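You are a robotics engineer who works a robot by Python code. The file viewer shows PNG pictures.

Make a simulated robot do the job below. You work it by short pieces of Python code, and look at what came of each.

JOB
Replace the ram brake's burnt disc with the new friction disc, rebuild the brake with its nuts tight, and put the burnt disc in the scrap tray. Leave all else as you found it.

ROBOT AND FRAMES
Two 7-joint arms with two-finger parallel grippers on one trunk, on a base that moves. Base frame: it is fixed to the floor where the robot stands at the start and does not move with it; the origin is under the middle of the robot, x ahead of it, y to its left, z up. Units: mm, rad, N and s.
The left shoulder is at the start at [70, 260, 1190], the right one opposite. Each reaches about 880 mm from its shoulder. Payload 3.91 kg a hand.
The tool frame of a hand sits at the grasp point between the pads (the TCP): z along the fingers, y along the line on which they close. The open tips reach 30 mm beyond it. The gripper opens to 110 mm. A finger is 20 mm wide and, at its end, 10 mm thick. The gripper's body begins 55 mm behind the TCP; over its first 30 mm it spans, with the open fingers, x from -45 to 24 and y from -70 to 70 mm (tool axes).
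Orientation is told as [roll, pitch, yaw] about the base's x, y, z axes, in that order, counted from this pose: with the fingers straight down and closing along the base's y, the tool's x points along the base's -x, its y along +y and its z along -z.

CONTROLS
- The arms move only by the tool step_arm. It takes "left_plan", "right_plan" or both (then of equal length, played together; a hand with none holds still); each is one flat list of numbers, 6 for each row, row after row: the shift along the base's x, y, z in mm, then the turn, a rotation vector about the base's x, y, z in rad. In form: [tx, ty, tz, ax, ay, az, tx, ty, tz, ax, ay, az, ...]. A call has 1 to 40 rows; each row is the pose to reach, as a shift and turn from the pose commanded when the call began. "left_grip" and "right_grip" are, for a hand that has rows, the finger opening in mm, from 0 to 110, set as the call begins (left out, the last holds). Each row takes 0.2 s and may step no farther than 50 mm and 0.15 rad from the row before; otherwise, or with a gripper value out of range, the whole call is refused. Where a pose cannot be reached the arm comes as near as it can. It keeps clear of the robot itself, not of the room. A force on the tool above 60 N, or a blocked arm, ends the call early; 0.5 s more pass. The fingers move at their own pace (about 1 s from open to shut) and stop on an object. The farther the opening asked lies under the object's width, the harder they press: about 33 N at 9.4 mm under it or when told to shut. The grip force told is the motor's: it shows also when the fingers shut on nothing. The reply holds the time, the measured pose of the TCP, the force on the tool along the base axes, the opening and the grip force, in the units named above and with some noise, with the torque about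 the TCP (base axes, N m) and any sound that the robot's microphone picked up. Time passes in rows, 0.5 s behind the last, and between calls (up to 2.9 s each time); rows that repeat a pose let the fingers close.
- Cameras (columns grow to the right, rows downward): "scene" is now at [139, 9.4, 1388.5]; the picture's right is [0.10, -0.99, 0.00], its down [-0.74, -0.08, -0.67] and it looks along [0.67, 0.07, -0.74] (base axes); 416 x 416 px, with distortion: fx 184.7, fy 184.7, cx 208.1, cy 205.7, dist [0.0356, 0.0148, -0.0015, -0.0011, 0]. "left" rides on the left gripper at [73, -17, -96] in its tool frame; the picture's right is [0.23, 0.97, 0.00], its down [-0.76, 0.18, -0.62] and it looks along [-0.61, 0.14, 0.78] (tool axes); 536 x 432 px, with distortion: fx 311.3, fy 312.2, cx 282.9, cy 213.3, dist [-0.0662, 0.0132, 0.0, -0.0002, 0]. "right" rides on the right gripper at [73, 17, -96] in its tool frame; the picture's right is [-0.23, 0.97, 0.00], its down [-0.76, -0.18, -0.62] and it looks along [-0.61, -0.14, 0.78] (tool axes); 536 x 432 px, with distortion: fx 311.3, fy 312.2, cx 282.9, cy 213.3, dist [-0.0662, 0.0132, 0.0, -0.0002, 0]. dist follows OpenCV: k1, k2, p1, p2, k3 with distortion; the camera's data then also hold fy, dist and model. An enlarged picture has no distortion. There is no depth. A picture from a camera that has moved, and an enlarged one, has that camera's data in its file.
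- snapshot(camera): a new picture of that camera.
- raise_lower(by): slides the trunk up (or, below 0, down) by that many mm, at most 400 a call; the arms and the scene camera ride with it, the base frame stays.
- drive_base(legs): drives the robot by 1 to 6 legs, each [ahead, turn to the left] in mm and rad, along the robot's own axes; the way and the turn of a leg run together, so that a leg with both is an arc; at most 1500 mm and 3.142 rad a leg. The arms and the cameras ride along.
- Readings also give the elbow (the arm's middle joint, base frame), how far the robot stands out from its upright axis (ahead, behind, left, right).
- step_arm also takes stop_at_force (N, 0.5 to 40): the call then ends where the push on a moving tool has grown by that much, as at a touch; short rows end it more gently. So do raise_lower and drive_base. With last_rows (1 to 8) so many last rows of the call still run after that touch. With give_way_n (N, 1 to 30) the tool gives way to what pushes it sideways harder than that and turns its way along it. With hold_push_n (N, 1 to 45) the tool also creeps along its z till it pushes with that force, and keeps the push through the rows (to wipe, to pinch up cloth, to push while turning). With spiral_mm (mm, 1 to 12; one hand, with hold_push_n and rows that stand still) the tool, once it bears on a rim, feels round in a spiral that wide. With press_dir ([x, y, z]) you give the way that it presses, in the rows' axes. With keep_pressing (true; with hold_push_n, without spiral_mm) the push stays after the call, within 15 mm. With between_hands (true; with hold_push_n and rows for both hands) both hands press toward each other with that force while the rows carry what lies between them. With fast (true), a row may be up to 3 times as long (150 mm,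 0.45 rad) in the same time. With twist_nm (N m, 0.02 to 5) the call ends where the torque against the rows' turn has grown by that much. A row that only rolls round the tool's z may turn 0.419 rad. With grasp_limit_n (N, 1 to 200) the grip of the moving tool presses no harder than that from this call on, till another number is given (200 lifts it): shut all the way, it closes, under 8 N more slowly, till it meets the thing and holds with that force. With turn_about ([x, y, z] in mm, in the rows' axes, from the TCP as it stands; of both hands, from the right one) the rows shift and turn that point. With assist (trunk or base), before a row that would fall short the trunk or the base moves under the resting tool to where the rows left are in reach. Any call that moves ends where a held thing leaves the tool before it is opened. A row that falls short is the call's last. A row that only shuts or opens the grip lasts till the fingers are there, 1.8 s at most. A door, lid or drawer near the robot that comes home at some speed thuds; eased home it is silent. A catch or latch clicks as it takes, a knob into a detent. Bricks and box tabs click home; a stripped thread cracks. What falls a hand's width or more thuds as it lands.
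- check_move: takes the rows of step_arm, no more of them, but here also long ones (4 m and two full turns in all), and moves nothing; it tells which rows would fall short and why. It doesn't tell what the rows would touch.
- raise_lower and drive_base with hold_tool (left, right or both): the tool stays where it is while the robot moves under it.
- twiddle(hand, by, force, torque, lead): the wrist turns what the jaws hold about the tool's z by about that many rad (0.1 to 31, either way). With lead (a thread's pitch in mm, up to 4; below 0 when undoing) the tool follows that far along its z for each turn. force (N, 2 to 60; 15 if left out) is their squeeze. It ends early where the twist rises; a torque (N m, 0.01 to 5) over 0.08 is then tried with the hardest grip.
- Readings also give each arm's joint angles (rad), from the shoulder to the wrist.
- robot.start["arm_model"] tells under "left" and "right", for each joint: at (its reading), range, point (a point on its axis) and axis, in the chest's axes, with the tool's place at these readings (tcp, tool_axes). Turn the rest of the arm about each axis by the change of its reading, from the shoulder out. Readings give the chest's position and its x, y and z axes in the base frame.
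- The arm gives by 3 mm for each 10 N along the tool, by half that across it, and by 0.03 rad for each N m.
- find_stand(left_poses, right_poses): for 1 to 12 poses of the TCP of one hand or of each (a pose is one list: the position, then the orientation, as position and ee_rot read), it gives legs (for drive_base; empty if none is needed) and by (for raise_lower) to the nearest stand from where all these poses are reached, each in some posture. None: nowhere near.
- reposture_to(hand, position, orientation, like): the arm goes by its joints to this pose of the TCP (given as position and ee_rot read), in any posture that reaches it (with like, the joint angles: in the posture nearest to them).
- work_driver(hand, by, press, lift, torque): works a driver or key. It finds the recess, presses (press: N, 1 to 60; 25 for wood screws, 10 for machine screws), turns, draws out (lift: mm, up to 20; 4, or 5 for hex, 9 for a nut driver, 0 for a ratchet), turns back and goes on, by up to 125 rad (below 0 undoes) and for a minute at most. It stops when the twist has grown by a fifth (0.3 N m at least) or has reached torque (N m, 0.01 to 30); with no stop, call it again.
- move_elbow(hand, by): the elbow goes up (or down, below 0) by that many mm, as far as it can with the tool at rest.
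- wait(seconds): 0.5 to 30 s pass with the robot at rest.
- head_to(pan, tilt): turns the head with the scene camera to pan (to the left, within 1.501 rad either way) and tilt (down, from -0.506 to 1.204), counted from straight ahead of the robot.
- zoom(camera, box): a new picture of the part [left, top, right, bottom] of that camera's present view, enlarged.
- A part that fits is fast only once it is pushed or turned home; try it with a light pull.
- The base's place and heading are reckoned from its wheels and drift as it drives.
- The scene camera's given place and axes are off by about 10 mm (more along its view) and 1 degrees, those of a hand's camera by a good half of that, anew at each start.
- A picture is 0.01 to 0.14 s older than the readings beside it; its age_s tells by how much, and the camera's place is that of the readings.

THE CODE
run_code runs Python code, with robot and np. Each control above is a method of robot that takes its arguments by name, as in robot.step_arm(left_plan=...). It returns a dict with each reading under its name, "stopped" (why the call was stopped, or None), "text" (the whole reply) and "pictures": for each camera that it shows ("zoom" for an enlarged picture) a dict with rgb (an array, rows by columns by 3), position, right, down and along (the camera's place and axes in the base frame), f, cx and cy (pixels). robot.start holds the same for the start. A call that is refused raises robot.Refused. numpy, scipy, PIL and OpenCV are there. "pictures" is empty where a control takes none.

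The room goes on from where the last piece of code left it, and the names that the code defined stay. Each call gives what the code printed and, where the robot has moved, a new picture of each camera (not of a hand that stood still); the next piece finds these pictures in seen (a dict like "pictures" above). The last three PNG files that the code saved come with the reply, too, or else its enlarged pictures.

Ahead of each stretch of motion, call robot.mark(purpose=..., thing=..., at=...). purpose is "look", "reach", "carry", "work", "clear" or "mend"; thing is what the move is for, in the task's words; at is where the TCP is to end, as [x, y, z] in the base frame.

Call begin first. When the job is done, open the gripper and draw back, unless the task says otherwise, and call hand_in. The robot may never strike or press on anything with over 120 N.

Request:
begin()

```text
The code runs in /workdir/runs/start0.
t: 0.0
left_position: [421.7, 472.8, 1093.8]
left_ee_rot: [0.001, 0.0, 0.0]
left_force: [-0.2, -0.8, -0.2]
left_ft_torque: [-0.01, 0.01, -0.02]
left_grip_width: 110.0
left_finger_force: 0.1
left_joint angles: [-0.379, 2.272, 0.349, 1.979, -1.171, 0.532, 2.349]
left_elbow: [189.5, 542.8, 1414.1]
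right_position: [315.9, 14.5, 1148.5]
right_ee_rot: [0.001, -0.001, 0.0]
right_force: [-0.9, 0.8, 0.8]
right_ft_torque: [0.02, 0.01, 0.01]
right_grip_width: 109.8
right_finger_force: 0.0
right_joint angles: [2.152, -0.023, -1.326, 2.059, -1.459, 0.611, -2.52]
right_elbow: [380.7, -218.6, 1405.8]
trunk travel left (down, up): [-700.0, 240.0]
robot x, y, heading: [-0.1, 0.4, 0.001]
stands out: [475.0, 284.0, 626.0, 323.0]
chest position: [1.1, 0.7, 1189.8]
chest axes: [[1.0, 0.0, -0.0001], [0.0, 1.0, -0.0002], [0.0001, 0.0002, 1.0]]
head pan, tilt: [0.101, 0.833]
at 0 s; pictures: scene, right, left
```

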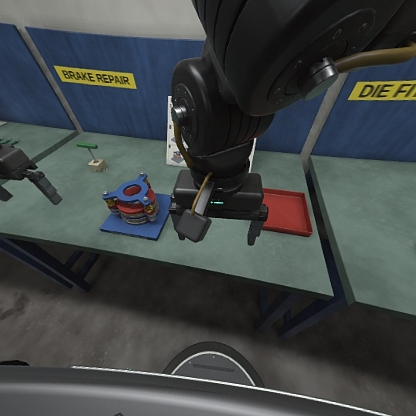

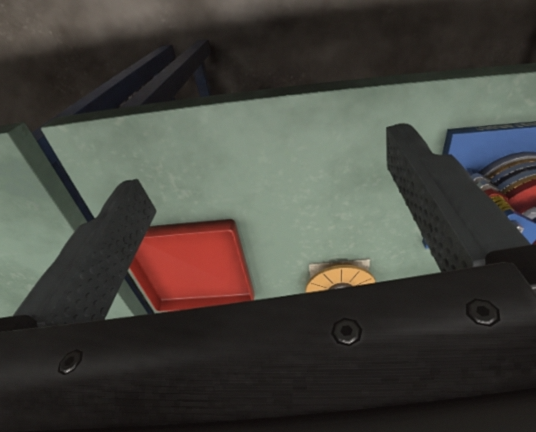

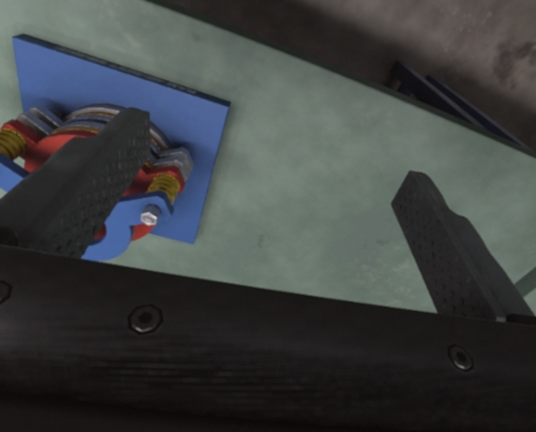

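```python
import numpy as np
from PIL import Image
print(robot.start.keys())
print({k:(v if k!='rgb' else v.shape) for k,v in robot.start['pictures']['scene'].items()})
print(robot.start['arm_model'])
def save(p,name,scale=1):
    im=Image.fromarray(np.asarray(p['rgb']).astype(np.uint8))
    if scale!=1: im=im.resize((int(im.width*scale),int(im.height*scale)),Image.LANCZOS)
    im.save(name)
r=robot.zoom(camera='scene',box=[90,160,180,250]); z1=r['pictures']['zoom']; save(z1,'a.png'); print(z1['rgb'].shape, r['text'])
r=robot.zoom(camera='scene',box=[60,120,130,190]); z2=r['pictures']['zoom']; save(z2,'b.png')
r=robot.zoom(camera='scene',box=[150,80,270,200]); z3=r['pictures']['zoom']; save(z3,'c.png')
```

```text
dict_keys(['stopped', 'text', 't', 'left_position', 'left_ee_rot', 'left_force', 'left_ft_torque', 'left_grip_width', 'left_finger_force', 'left_joint angles', 'left_elbow', 'right_position', 'right_ee_rot', 'right_force', 'right_ft_torque', 'right_grip_width', 'right_finger_force', 'right_joint angles', 'right_elbow', 'trunk travel left (down, up)', 'robot x, y, heading', 'stands out', 'chest position', 'chest axes', 'head pan, tilt', 'pictures', 'arm_model'])
{'position': array([ 139. ,    9.4, 1388.5]), 'right': array([ 1.013e-01, -9.949e-01,  2.000e-04]), 'down': array([-0.7362, -0.0751, -0.6726]), 'along': array([ 0.6692,  0.068 , -0.74  ]), 'f': 184.7, 'cx': 208.1, 'cy': 205.7, 'fy': 184.7, 'dist': array([ 0.0356,  0.0148, -0.0015, -0.0011,  0.    ]), 'model': 'radial', 'age_s': 0.052, 'rgb': (416, 416, 3)}
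{'left': {'at': [-0.37856, 2.27207, 0.34854, 1.97973, -1.17181, 0.53267, 2.34852], 'range': [[-1.15192, 2.96706], [-0.40143, 2.56563], [-2.56563, 2.56563], [0.03491, 2.51327], [-1.46608, 1.46608], [-2.00713, 2.00713], [-3.00197, 3.00197]], 'point': [[69.8, 187.5, 0.1], [69.8, 259.9, 0.1], [96.9, 346.6, 68.2], [190.1, 542.1, 223.8], [393.4, 443.7, 161.9], [421.0, 471.8, 95.1], [421.0, 471.9, 40.1]], 'axis': [[0.0, -1.0, -0.0002], [0.9292, 0.0001, -0.3695], [-0.2384, -0.7639, -0.5997], [0.052, 0.6066, -0.7933], [-0.6044, -0.6133, -0.5085], [-0.7124, 0.7018, 0.0002], [-0.0004, -0.0007, 1.0]], 'slides': [False, False, False, False, False, False, False], 'tcp': [421.1, 472.0, -94.9], 'tool_axes': [[-1.0, 0.0003, -0.0004], [0.0003, 1.0, 0.0007], [0.0004, 0.0007, -1.0]]}, 'right': {'at': [2.15234, -0.02304, -1.32628, 2.06036, -1.45997, 0.61139, -2.52078], 'range': [[-1.15192, 2.96706], [-0.40143, 2.56563], [-2.56563, 2.56563], [0.03491, 2.51327], [-1.46608, 1.46608], [-2.00713, 2.00713], [-3.00197, 3.00197]], 'point': [[69.8, -188.1, 0.0], [69.8, -260.4, 0.0], [164.7, -257.8, 62.4], [381.2, -221.7, 213.8], [279.7, -10.7, 210.6], [315.9, 15.2, 147.1], [315.9, 15.2, 92.1]], 'axis': [[0.0, -1.0, -0.0002], [0.5494, 0.0002, -0.8356], [0.8353, 0.0229, 0.5493], [-0.5284, -0.2422, 0.8137], [0.6659, 0.4763, 0.5742], [-0.5819, 0.8133, 0.0002], [0.0001, 0.0002, -1.0]], 'slides': [False, False, False, False, False, False, False], 'tcp': [315.9, 15.2, -42.9], 'tool_axes': [[-1.0, -0.0001, -0.0001], [-0.0001, 1.0, 0.0002], [0.0001, 0.0002, -1.0]]}}
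(416, 416, 3) 4.64 times; it has an f, cx and cy of its own
at 0 s; pictures: a.png, b.png, c.png
```

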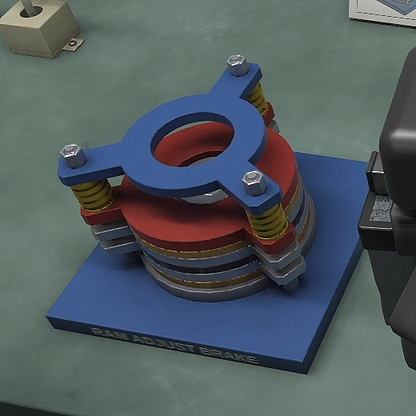

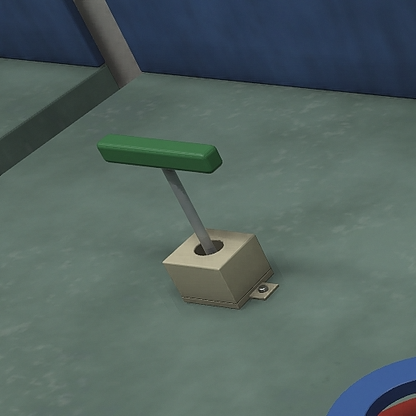

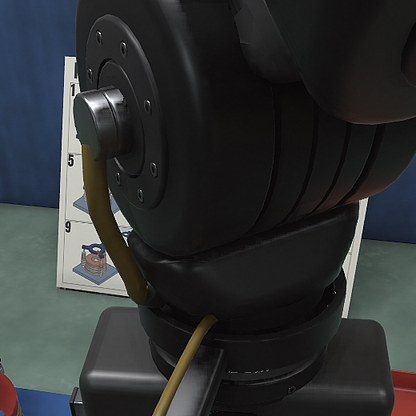

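```python
r=robot.zoom(camera='left',box=[0,20,250,270]); save(r['pictures']['zoom'],'a.png',2); zl=r['pictures']['zoom']
r=robot.zoom(camera='right',box=[280,220,400,320]); save(r['pictures']['zoom'],'b.png'); zr=r['pictures']['zoom']
r=robot.zoom(camera='scene',box=[0,100,100,200]); save(r['pictures']['zoom'],'c.png')
for k in ['left','right']:
    print({kk:(v if kk!='rgb' else v.shape) for kk,v in robot.start['pictures'][k].items()})
print({kk:(v if kk!='rgb' else v.shape) for kk,v in zl.items()})
```

```text
{'position': array([ 348.7,  456. , 1191.1]), 'right': array([-0.2262,  0.9741,  0.001 ]), 'down': array([0.762 , 0.1764, 0.6231]), 'along': array([ 0.6068,  0.1418, -0.7821]), 'f': 311.3, 'cx': 282.9, 'cy': 213.3, 'fy': 312.2, 'dist': array([-0.0662,  0.0132,  0.    , -0.0002,  0.    ]), 'model': 'radial', 'age_s': 0.036, 'rgb': (432, 536, 3)}
{'position': array([ 243.4,   32.3, 1242.3]), 'right': array([2.265e-01, 9.741e-01, 6.000e-04]), 'down': array([ 0.762 , -0.1776,  0.6229]), 'along': array([ 0.6068, -0.1406, -0.7824]), 'f': 311.3, 'cx': 282.9, 'cy': 213.3, 'fy': 312.2, 'dist': array([-0.0662,  0.0132,  0.    , -0.0002,  0.    ]), 'model': 'radial', 'age_s': 0.026, 'rgb': (432, 536, 3)}
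{'position': array([ 348.7,  456. , 1191.1]), 'right': array([-0.2262,  0.9741,  0.001 ]), 'down': array([0.762 , 0.1764, 0.6231]), 'along': array([ 0.6068,  0.1418, -0.7821]), 'f': 507.8, 'cx': 498.3, 'cy': 336.7, 'age_s': 0.036, 'rgb': (434, 536, 3)}
at 0 s; pictures: a.png, b.png, c.png
```

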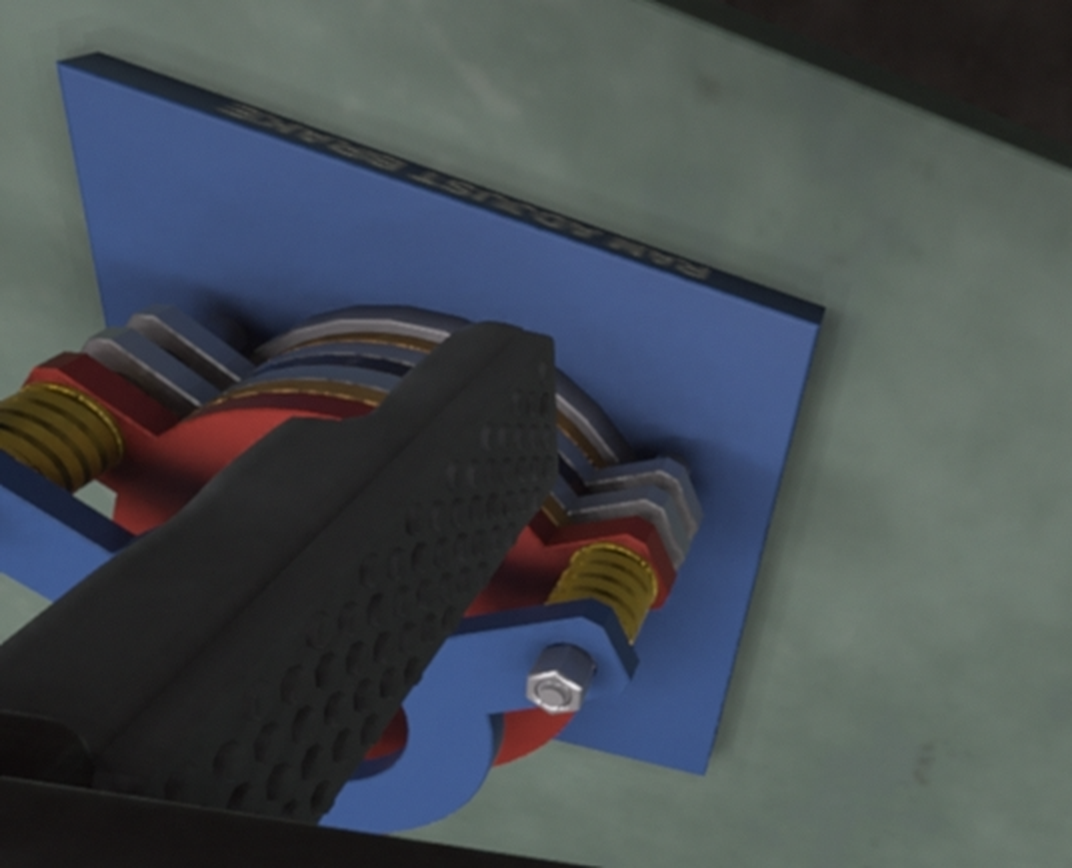

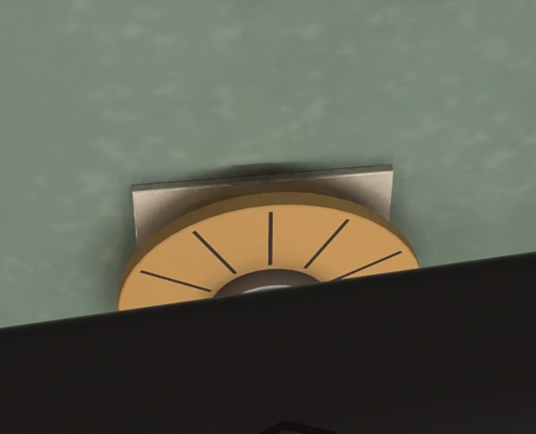

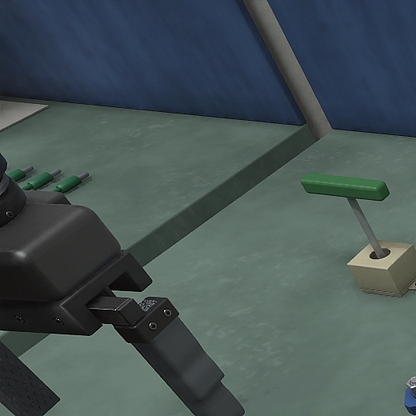

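```python
import cv2
from scipy.spatial.transform import Rotation as Rot, Slerp
R0=np.diag([-1.,1,-1])
def Rm(e): return Rot.from_euler('xyz',e).as_matrix()@R0
def eul(R): return Rot.from_matrix(R@R0.T).as_euler('xyz')
def ray(p,u,v):
    f=p['f']; fy=p.get('fy',f)
    if 'dist' in p and p['dist'] is not None:
        K=np.array([[f,0,p['cx']],[0,fy,p['cy']],[0,0,1.]])
        xy=cv2.undistortPoints(np.array([[[u,v]]],float),K,np.array(p['dist'],float))[0,0]
    else: xy=((u-p['cx'])/f,(v-p['cy'])/fy)
    d=np.array(p['along'])+xy[0]*np.array(p['right'])+xy[1]*np.array(p['down'])
    return np.array(p['position'],float),d/np.linalg.norm(d)
def onz(p,u,v,z):
    o,d=ray(p,u,v); return o+d*(z-o[2])/d[2]
def proj(p,X):
    X=np.atleast_2d(np.array(X,float))-np.array(p['position'])
    c=np.stack([X@p['right'],X@p['down'],X@p['along']],1)
    f=p['f']; fy=p.get('fy',f)
    K=np.array([[f,0,p['cx']],[0,fy,p['cy']],[0,0,1.]])
    d=np.array(p['dist'],float) if p.get('dist') is not None else np.zeros(5)
    return cv2.projectPoints(c,np.zeros(3),np.zeros(3),K,d)[0][:,0,:]
def tri(obs):
    A=np.zeros((3,3));b=np.zeros(3);rs=[]
    for p,u,v in obs:
        o,d=ray(p,u,v);M=np.eye(3)-np.outer(d,d);A+=M;b+=M@o;rs.append((o,M))
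    X=np.linalg.solve(A,b)
    return X,[round(float(np.linalg.norm(M@(X-o))),1) for o,M in rs]
last=robot.start
cmd={h:(np.array(last[h+'_position'],float),Rm(last[h+'_ee_rot'])) for h in ['left','right']}
def sync(r,hands=('left','right')):
    for h in hands:
        if h+'_position' in r: cmd[h]=(np.array(r[h+'_position'],float),Rm(r[h+'_ee_rot']))
def rows_for(h,wps,step=45,astep=0.14):
    p0,Rr0=cmd[h]; p,R=p0,Rr0; out=[]
    for w in wps:
        q=np.array(w[0],float); Q=R if w[1] is None else (Rm(w[1]) if np.ndim(w[1])==1 else w[1])
        st=w[2] if len(w)>2 else step
        rv=Rot.from_matrix(Q@R.T).as_rotvec()
        n=max(1,int(np.ceil(max(np.linalg.norm(q-p)/st,np.linalg.norm(rv)/astep))))
        for i in range(1,n+1):
            pi=p+(q-p)*i/n; Ri=Rot.from_rotvec(rv*i/n).as_matrix()@R
            out.append(np.r_[pi-p0,Rot.from_matrix(Ri@Rr0.T).as_rotvec()])
        p,R=q,Q
    return out,(p,R)
def brief(r,hands=('left','right')):
    s='t=%s stopped=%s'%(r.get('t'),r.get('stopped'))
    for h in hands:
        if h+'_position' in r:
            s+='\n %s pos %s rot %s F %s T %s w %s ff %s'%(h,r[h+'_position'],r[h+'_ee_rot'],r[h+'_force'],r[h+'_ft_torque'],r[h+'_grip_width'],r[h+'_finger_force'])
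    known=('t:','left_','right_','trunk','robot x','stands','chest','head')
    extra=[l for l in r['text'].split('\n') if not l.startswith(known)]
    print(s,'\n ',' | '.join(extra))
def go(h,wps,grip=None,step=45,astep=0.14,quiet=False,**kw):
    global last
    rows,end=rows_for(h,wps,step,astep)
    a={h+'_plan':[float(x) for r_ in rows for x in r_]}
    if grip is not None: a[h+'_grip']=grip
    r=robot.step_arm(**a,**kw); last=r
    dev=np.linalg.norm(np.array(r[h+'_position'])-end[0])
    if r['stopped'] or dev>6 or 'hold_push_n' in kw or 'give_way_n' in kw: sync(r,[h])
    else: cmd[h]=end
    if not quiet: brief(r,[h])
    return r
def chk(h,wps):
    rows,end=rows_for(h,wps,step=2000,astep=1.5)
    r=robot.check_move(**{h+'_plan':[float(x) for r_ in rows for x in r_]}); print(r['text']); return r
def Z(cam,box,name=None,scale=1):
    p=robot.zoom(camera=cam,box=[float(b) for b in box])['pictures']['zoom']
    if name: save(p,name,scale)
    return p
robot.mark(purpose='look',thing='instruction card behind the right arm',at=[330,-260,1148])
r=go('right',[([330,-260,1148],[0,0,0])])
print(r['text'])
```

```text
t=1.9 stopped=None
 right pos [327.8, -260.4, 1145.6] rot [0.003, 0.003, 0.002] F [-0.3, -0.2, -0.6] T [-0.03, 0.02, 0.02] w 109.8 ff 0.0 
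  right joints allow a turn about the tool's z of: [5.934, 0.0]
t: 1.9
left_position: [421.3, 472.3, 1094.3]
left_ee_rot: [0.001, 0.0, 0.0]
left_force: [-0.6, -0.1, 0.5]
left_ft_torque: [-0.02, -0.01, -0.02]
left_grip_width: 110.0
left_finger_force: 0.0
left_joint angles: [-0.377, 2.272, 0.349, 1.977, -1.173, 0.536, 2.346]
left_elbow: [188.2, 540.9, 1412.5]
right_position: [327.8, -260.4, 1145.6]
right_ee_rot: [0.003, 0.003, 0.002]
right_force: [-0.3, -0.2, -0.6]
right_ft_torque: [-0.03, 0.02, 0.02]
right_grip_width: 109.8
right_finger_force: 0.0
right_joint angles: [2.536, 0.759, -1.855, 2.48, -1.243, 0.733, -2.967]
right_elbow: [244.1, -501.4, 1425.6]
right joints allow a turn about the tool's z of: [5.934, 0.0]
trunk travel left (down, up): [-700.0, 240.0]
robot x, y, heading: [-0.1, 0.4, 0.001]
stands out: [475.0, 284.0, 625.0, 573.0]
chest position: [-0.8, 1.0, 1189.7]
chest axes: [[1.0, 0.0, 0.0004], [0.0, 1.0, 0.0005], [-0.0004, -0.0005, 1.0]]
head pan, tilt: [0.101, 0.833]
at 2 s; pictures: scene, right
```

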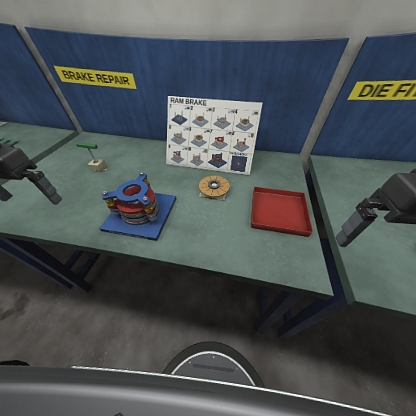

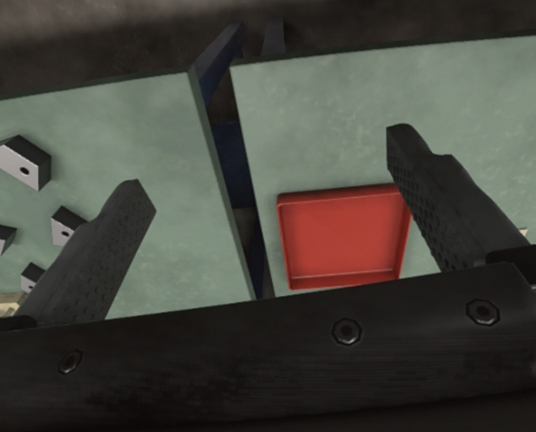

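```python
S0=seen['scene']; R1=seen['right']
Z('scene',[162,85,268,191],'a.png',2.5)
Z('scene',[162,92,217,147],'b.png',2.5)
Z('scene',[210,95,265,150],'c.png',2.5)
```

```text
at 2 s; pictures: a.png, b.png, c.png
```

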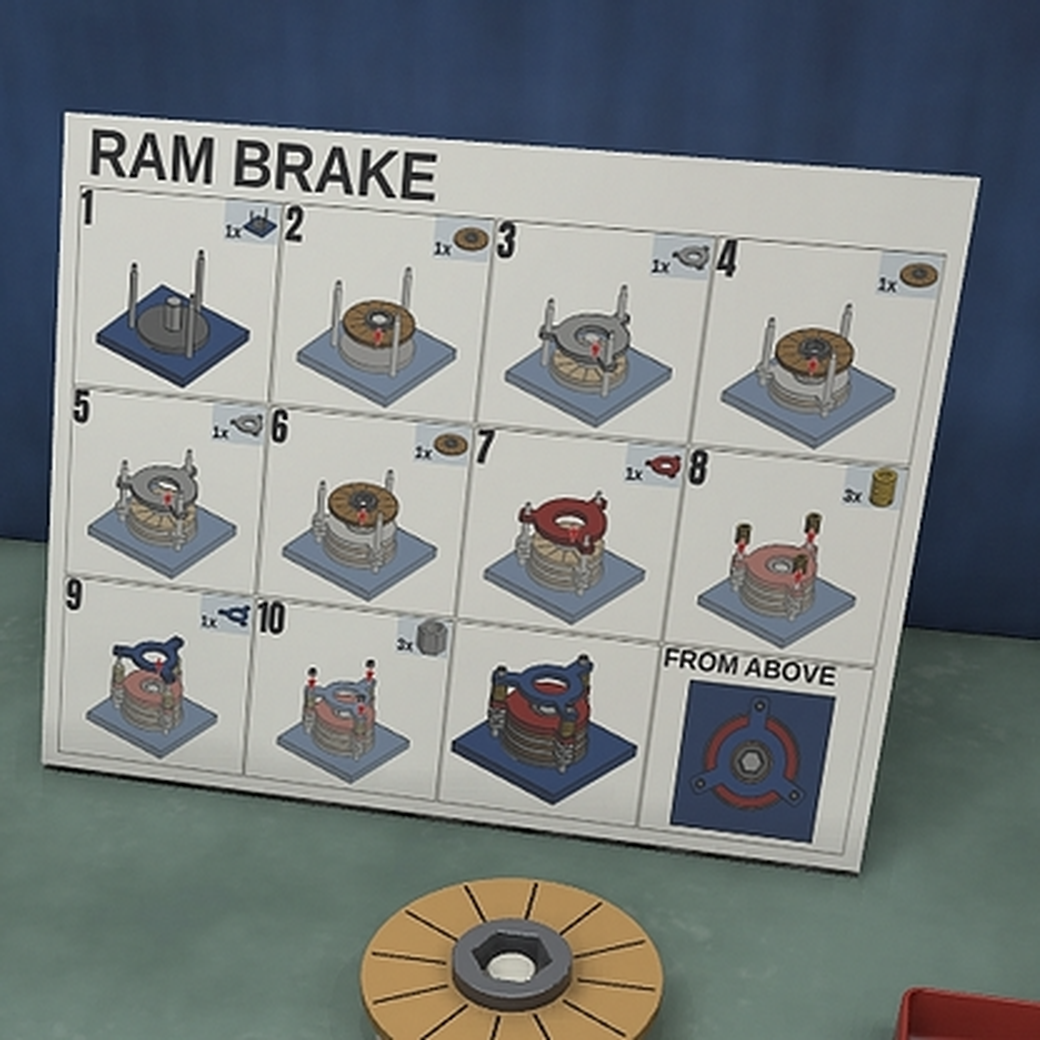

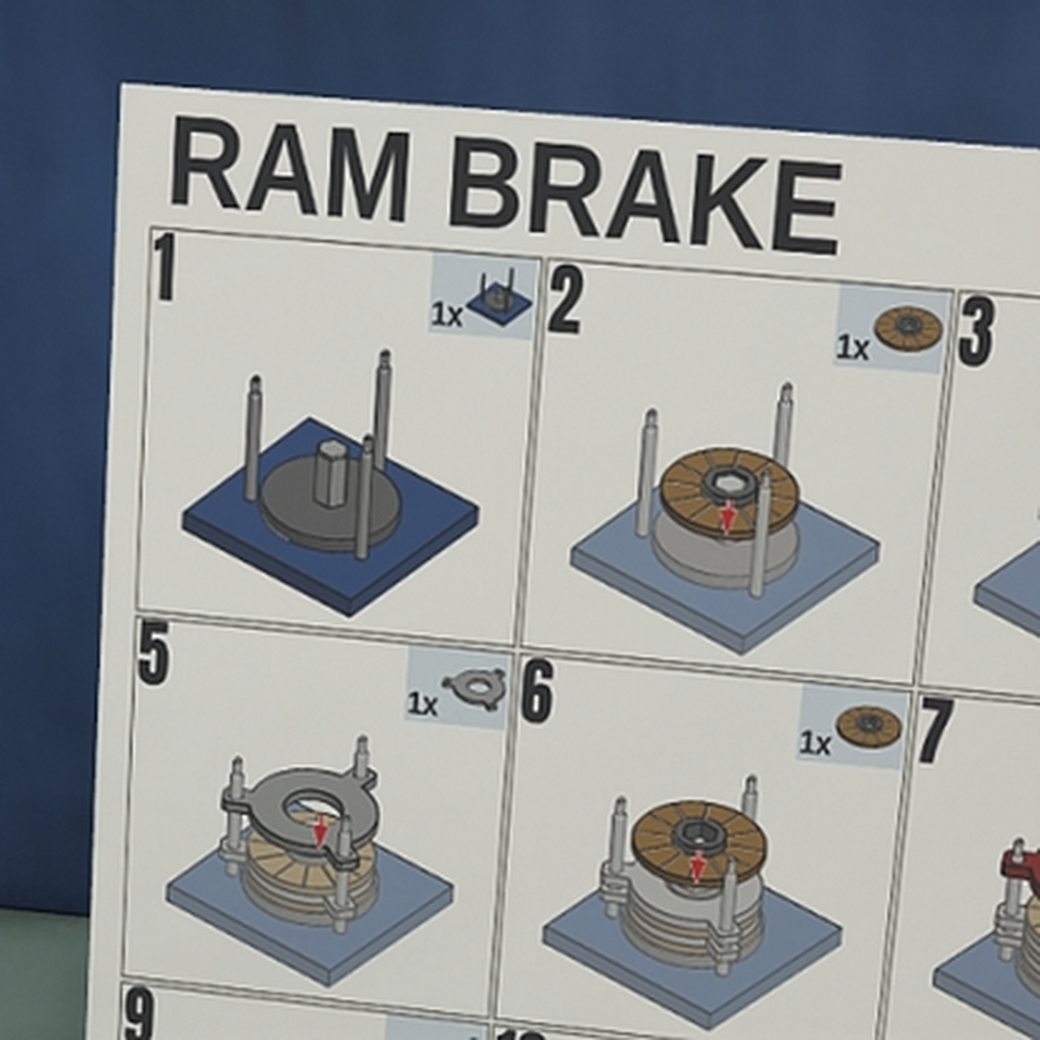

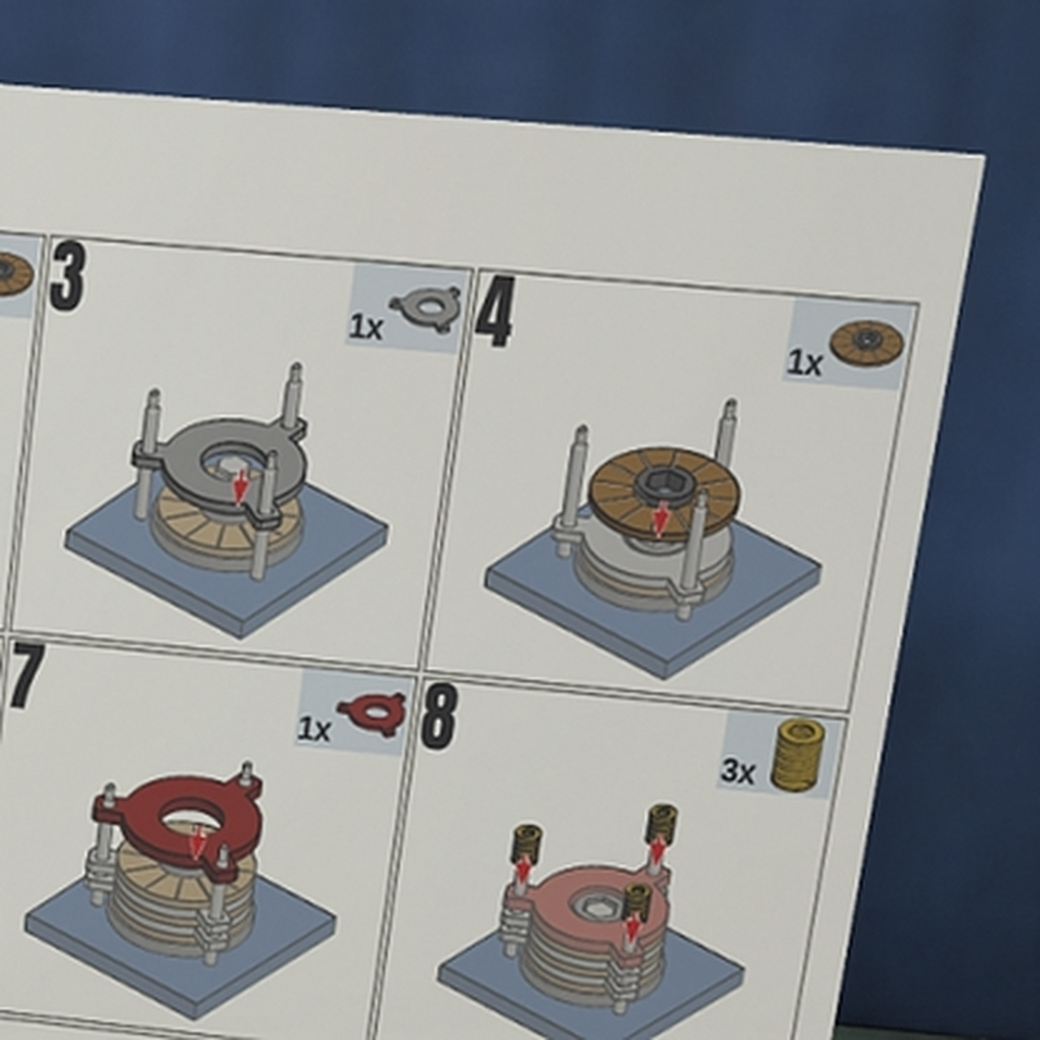

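```python
Z('scene',[162,122,217,177],'a.png',2.5)
Z('scene',[205,125,260,180],'b.png',2.5)
zd=Z('scene',[185,160,245,220],'c.png',2)
```

```text
at 2 s; pictures: a.png, b.png, c.png
```

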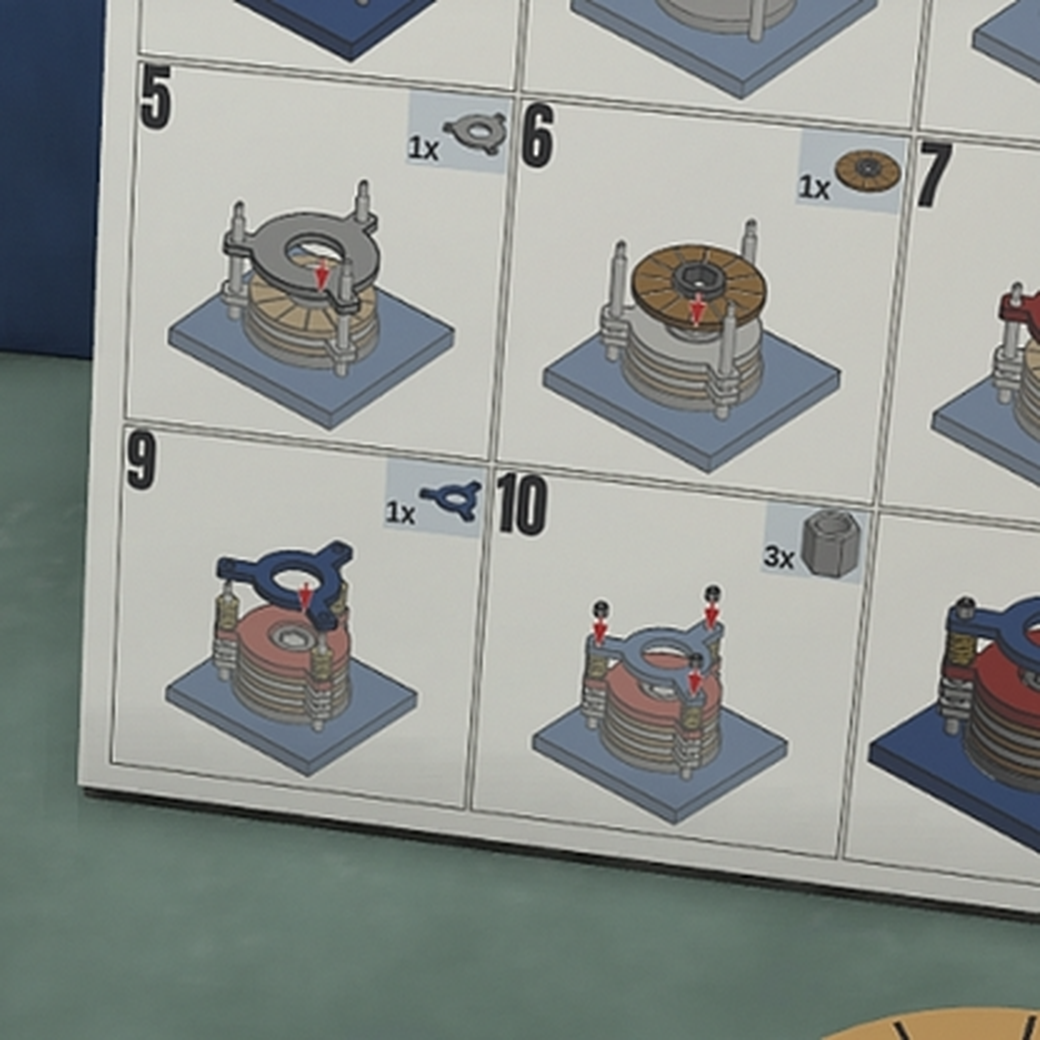

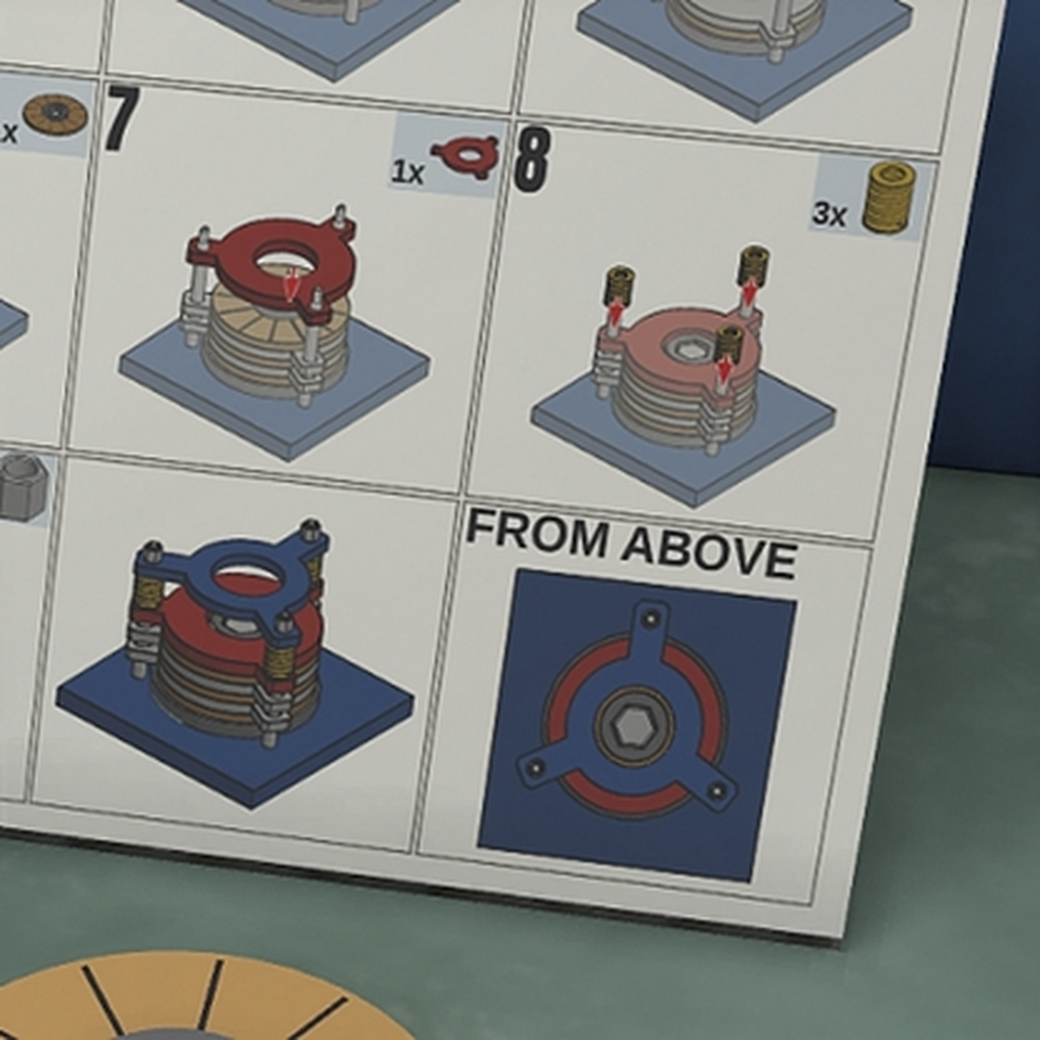

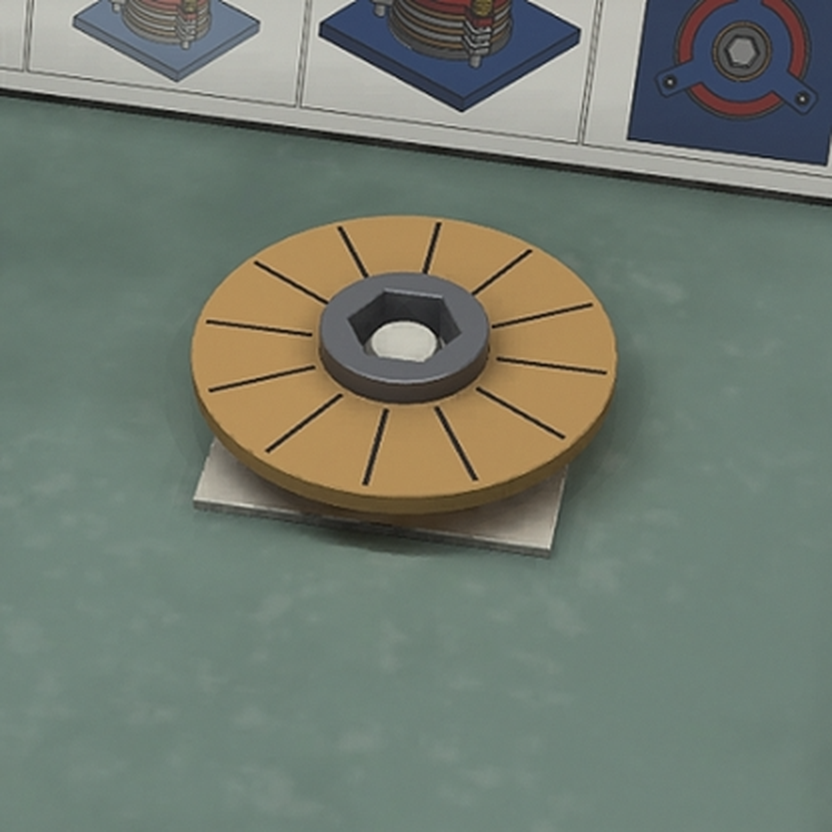

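```python
zs1=Z('scene',[95,165,180,250],'a.png',2.5)
zs2=Z('scene',[110,185,165,240],'b.png',2.5)
zs3=Z('scene',[70,130,120,180],'c.png',2.5)
```

```text
at 2 s; pictures: a.png, b.png, c.png
```

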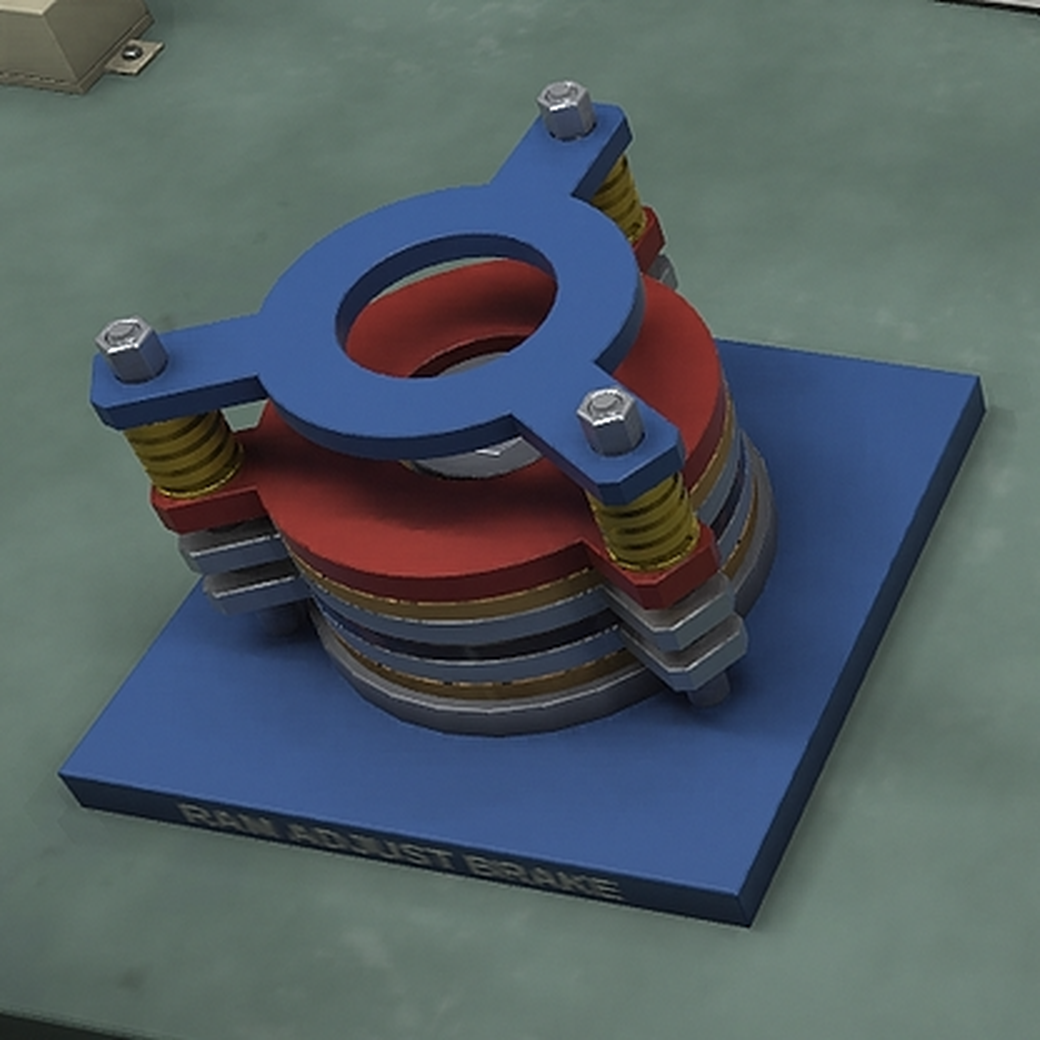

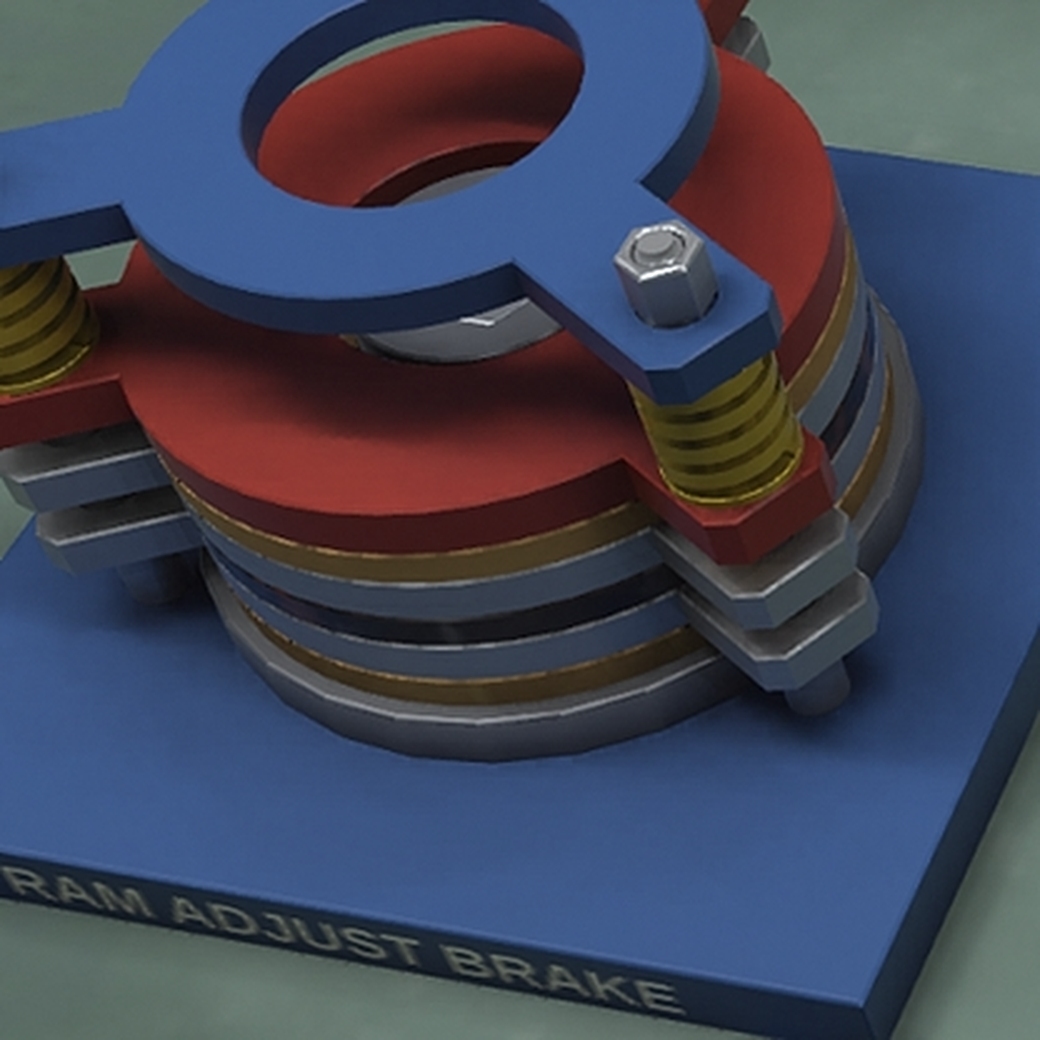

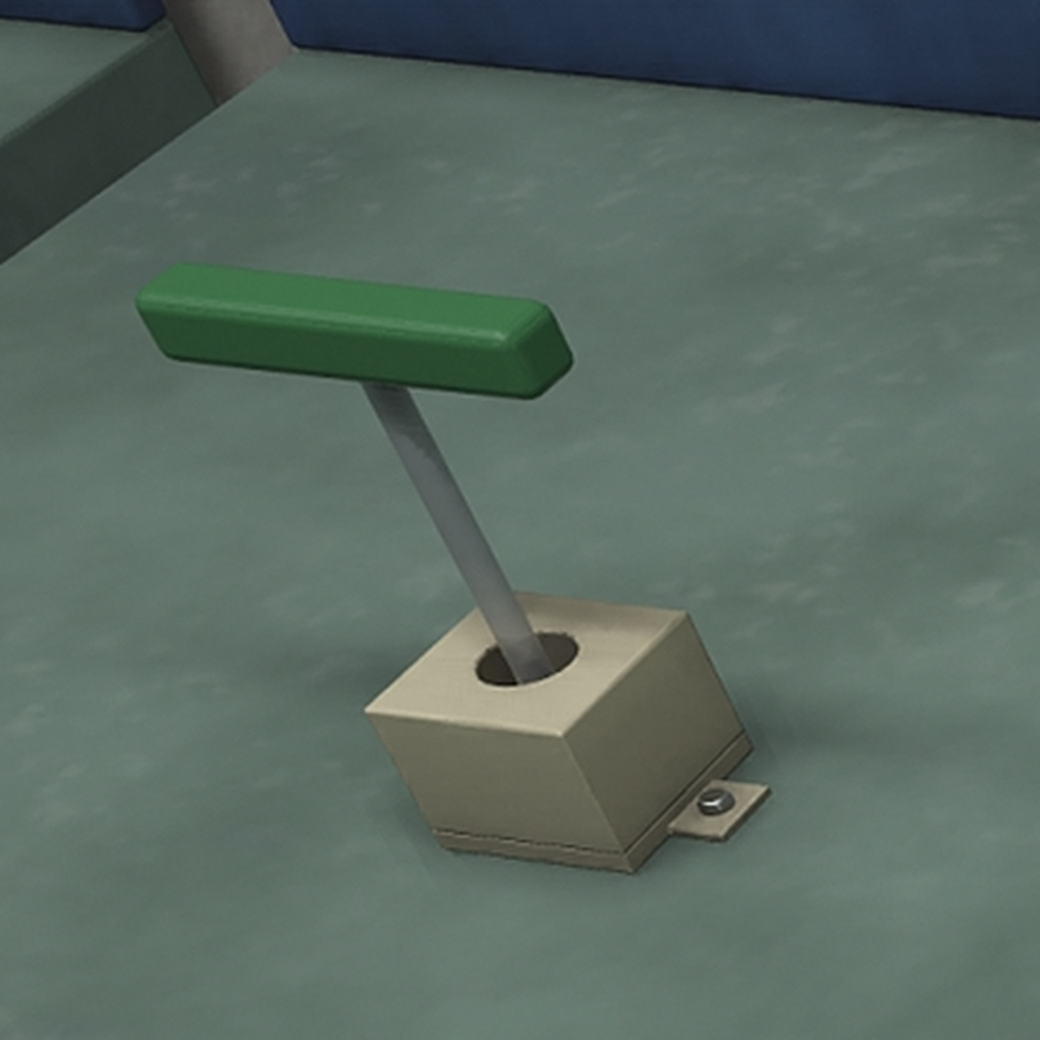

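```python
def O(p,u,v,s=1): return (p,(u+.5)/s-.5,(v+.5)/s-.5)
np.set_printoptions(precision=1,suppress=True,linewidth=150)
print('nutA',tri([O(zl,551,691,2),O(zs1,124,332,2.5)]))
print('FL',tri([O(zl,823,322,2),O(zs1,58,773,2.5)]))
print('FR',tri([O(zl,58,63,2),O(zs1,742,896,2.5)]))
print('FLbot',tri([O(zl,826,307,2),O(zs1,82,806,2.5)]))
print('FRbot',tri([O(zl,98,53,2),O(zs1,750,926,2.5)]))
print('stand',tri([O(zr,133,190),O(zd,551,549,2)]),tri([O(zr,393,170),O(zd,193,503,2)]))
```

```text
nutA (array([539.7, 379.6, 979.3]), [4.5, 4.5])
FL (array([479.9, 426.3, 849.2]), [0.5, 0.5])
FR (array([450.2, 211.6, 864.5]), [0.6, 0.6])
FLbot (array([479.8, 425.5, 833.7]), [0.0, 0.0])
FRbot (array([449.7, 212.5, 849.6]), [0.9, 0.9])
stand (array([556.3,  -3.2, 959.9]), [0.9, 0.9]) (array([539.9,  75.3, 982.8]), [3.0, 3.0])
at 2 s; pictures: none, as the robot has not moved
```

```python
zb=840
for n,(u,v) in dict(front_left=(0,233),front_mid=(160,260),front_right=(333,296),back_left=(84,133),back_right=(301,154),left_edge=(0,187),cardL=(167,164),cardR=(250,175),trayFL=(251,228),trayFR=(310,236),trayBL=(254,191),trayBR=(304,198)).items():
    print(n,onz(S0,u,v,zb))
def oz(p,u,v,s,z): return onz(*O(p,u,v,s),z)
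print('holder',oz(zs3,445,848,2.5,zb),oz(zs3,633,872,2.5,zb),oz(zs3,755,752,2.5,zb))
for z in (870,875,880,885): print(z,oz(zs3,366,712,2.5,z),oz(zs3,563,736,2.5,z),oz(zs3,527,659,2.5,z))
for z in (960,970,980,990): print(z,oz(zs3,355,297,2.5,z),oz(zs3,160,280,2.5,z),oz(zs3,527,317,2.5,z))
print('base',[oz(zs1,u,v,2.5,855) for u,v in [(58,773),(742,896),(978,376)]])
for z in (960,970,980): 
    P=np.array([oz(zs1,u,v,2.5,z) for u,v in [(124,332),(606,404),(563,93)]]); print(z,P,P.mean(0),np.linalg.norm(P-P.mean(0),axis=1))
print('stand',oz(zd,193,510,2,zb),oz(zd,551,556,2,zb))
for z in (860,870,880): print(z,oz(zd,192,350,2,z),oz(zd,617,350,2,z),oz(zd,405,328,2,z+8))
```

```text
front_left [439.6 739.1 840. ]
front_mid [388.7 186.3 840. ]
front_right [ 337.2 -313.1  840. ]
back_left [1143.3  856.8  840. ]
back_right [1050.4 -392.2  840. ]
left_edge [649.8 923.9 840. ]
cardL [894.5 292.7 840. ]
cardR [ 848.2 -117.4  840. ]
trayFL [ 541.5 -105.9  840. ]
trayFR [ 528.5 -305.4  840. ]
trayBL [ 739.2 -129.1  840. ]
trayBR [ 716.3 -330.2  840. ]
holder [799.3 628.4 840. ] [795.1 581.3 840. ] [841.6 574.7 840. ]
870 [808.7 637.8 870. ] [804.5 589.2 870. ] [831.8 611.9 870. ]
875 [802.2 631.7 875. ] [798.  583.5 875. ] [825.1 606.1 875. ]
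880 [795.7 625.6 880. ] [791.6 577.9 880. ] [818.4 600.3 880. ]
885 [789.2 619.5 885. ] [785.2 572.3 885. ] [811.7 594.5 885. ]
960 [833.1 609.1 960. ] [835.5 654.1 960. ] [829.  568.8 960. ]
970 [816.8 595.1 970. ] [819.2 639.  970. ] [812.9 555.7 970. ]
980 [800.6 581.  980. ] [802.9 623.9 980. ] [796.7 542.6 980. ]
990 [784.3 567.  990. ] [786.6 608.8 990. ] [780.6 529.5 990. ]
base [array([476.8, 421.8, 855. ]), array([456.5, 215.3, 855. ]), array([662. , 195.2, 855. ])]
960 [[552.1 394.3 960. ]
 [538.5 254.2 960. ]
 [666.5 310.9 960. ]] [585.7 319.8 960. ] [81.7 80.8 81.3]
970 [[542.4 385.3 970. ]
 [529.1 248.4 970. ]
 [654.1 303.8 970. ]] [575.2 312.5 970. ] [79.8 78.9 79.4]
980 [[532.7 376.2 980. ]
 [519.8 242.7 980. ]
 [641.8 296.7 980. ]] [564.8 305.2 980. ] [77.9 77.  77.5]
stand [680.3 102.6 840. ] [671.9  -5.8 840. ]
860 [729.9 108.9 860. ] [743.2 -22.  860. ] [737.6  43.6 868. ]
870 [718.7 107.  870. ] [731.7 -21.4 870. ] [726.1  42.9 878. ]
880 [707.5 105.1 880. ] [720.2 -20.8 880. ] [714.6  42.2 888. ]
at 2 s; pictures: none, as the robot has not moved
```

```python
print(robot.find_stand(left_poses=[[815,595,960,0,0,1.47],[815,595,1030,0,0,1.47],[537,380,1100,0,0,0],[525,246,1100,0,0,0],[647,300,1100,0,0,0],[570,308,900,0,0,0]],
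  right_poses=[[570,308,900,0,0,0],[537,380,990,0,0,0],[647,300,990,0,0,0],[726,43,890,0,0,0],[630,-215,880,0,0,0]]))
print(robot.find_stand(left_poses=[[815,595,960,0,0,1.47],[815,595,1030,0,0,1.47],[537,380,1100,0,0,0],[525,246,1100,0,0,0],[647,300,1100,0,0,0],[570,308,900,0,0,0]]))
Z('scene',[0,216,416,416],'a.png',2)
```

```text
{'stopped': None, 'text': 'legs: [[0.0, 0.927], [375.0, 0.0], [0.0, -0.927]]\nby: -200.0', 'legs': [[0.0, 0.927], [375.0, 0.0], [0.0, -0.927]], 'by': -200.0, 'pictures': {}}
{'stopped': None, 'text': 'legs: [[0.0, 1.107], [335.4, 0.0], [0.0, -1.368]]\nby: 0.0', 'legs': [[0.0, 1.107], [335.4, 0.0], [0.0, -1.368]], 'by': 0.0, 'pictures': {}}
at 2 s; pictures: scene, a.png
```

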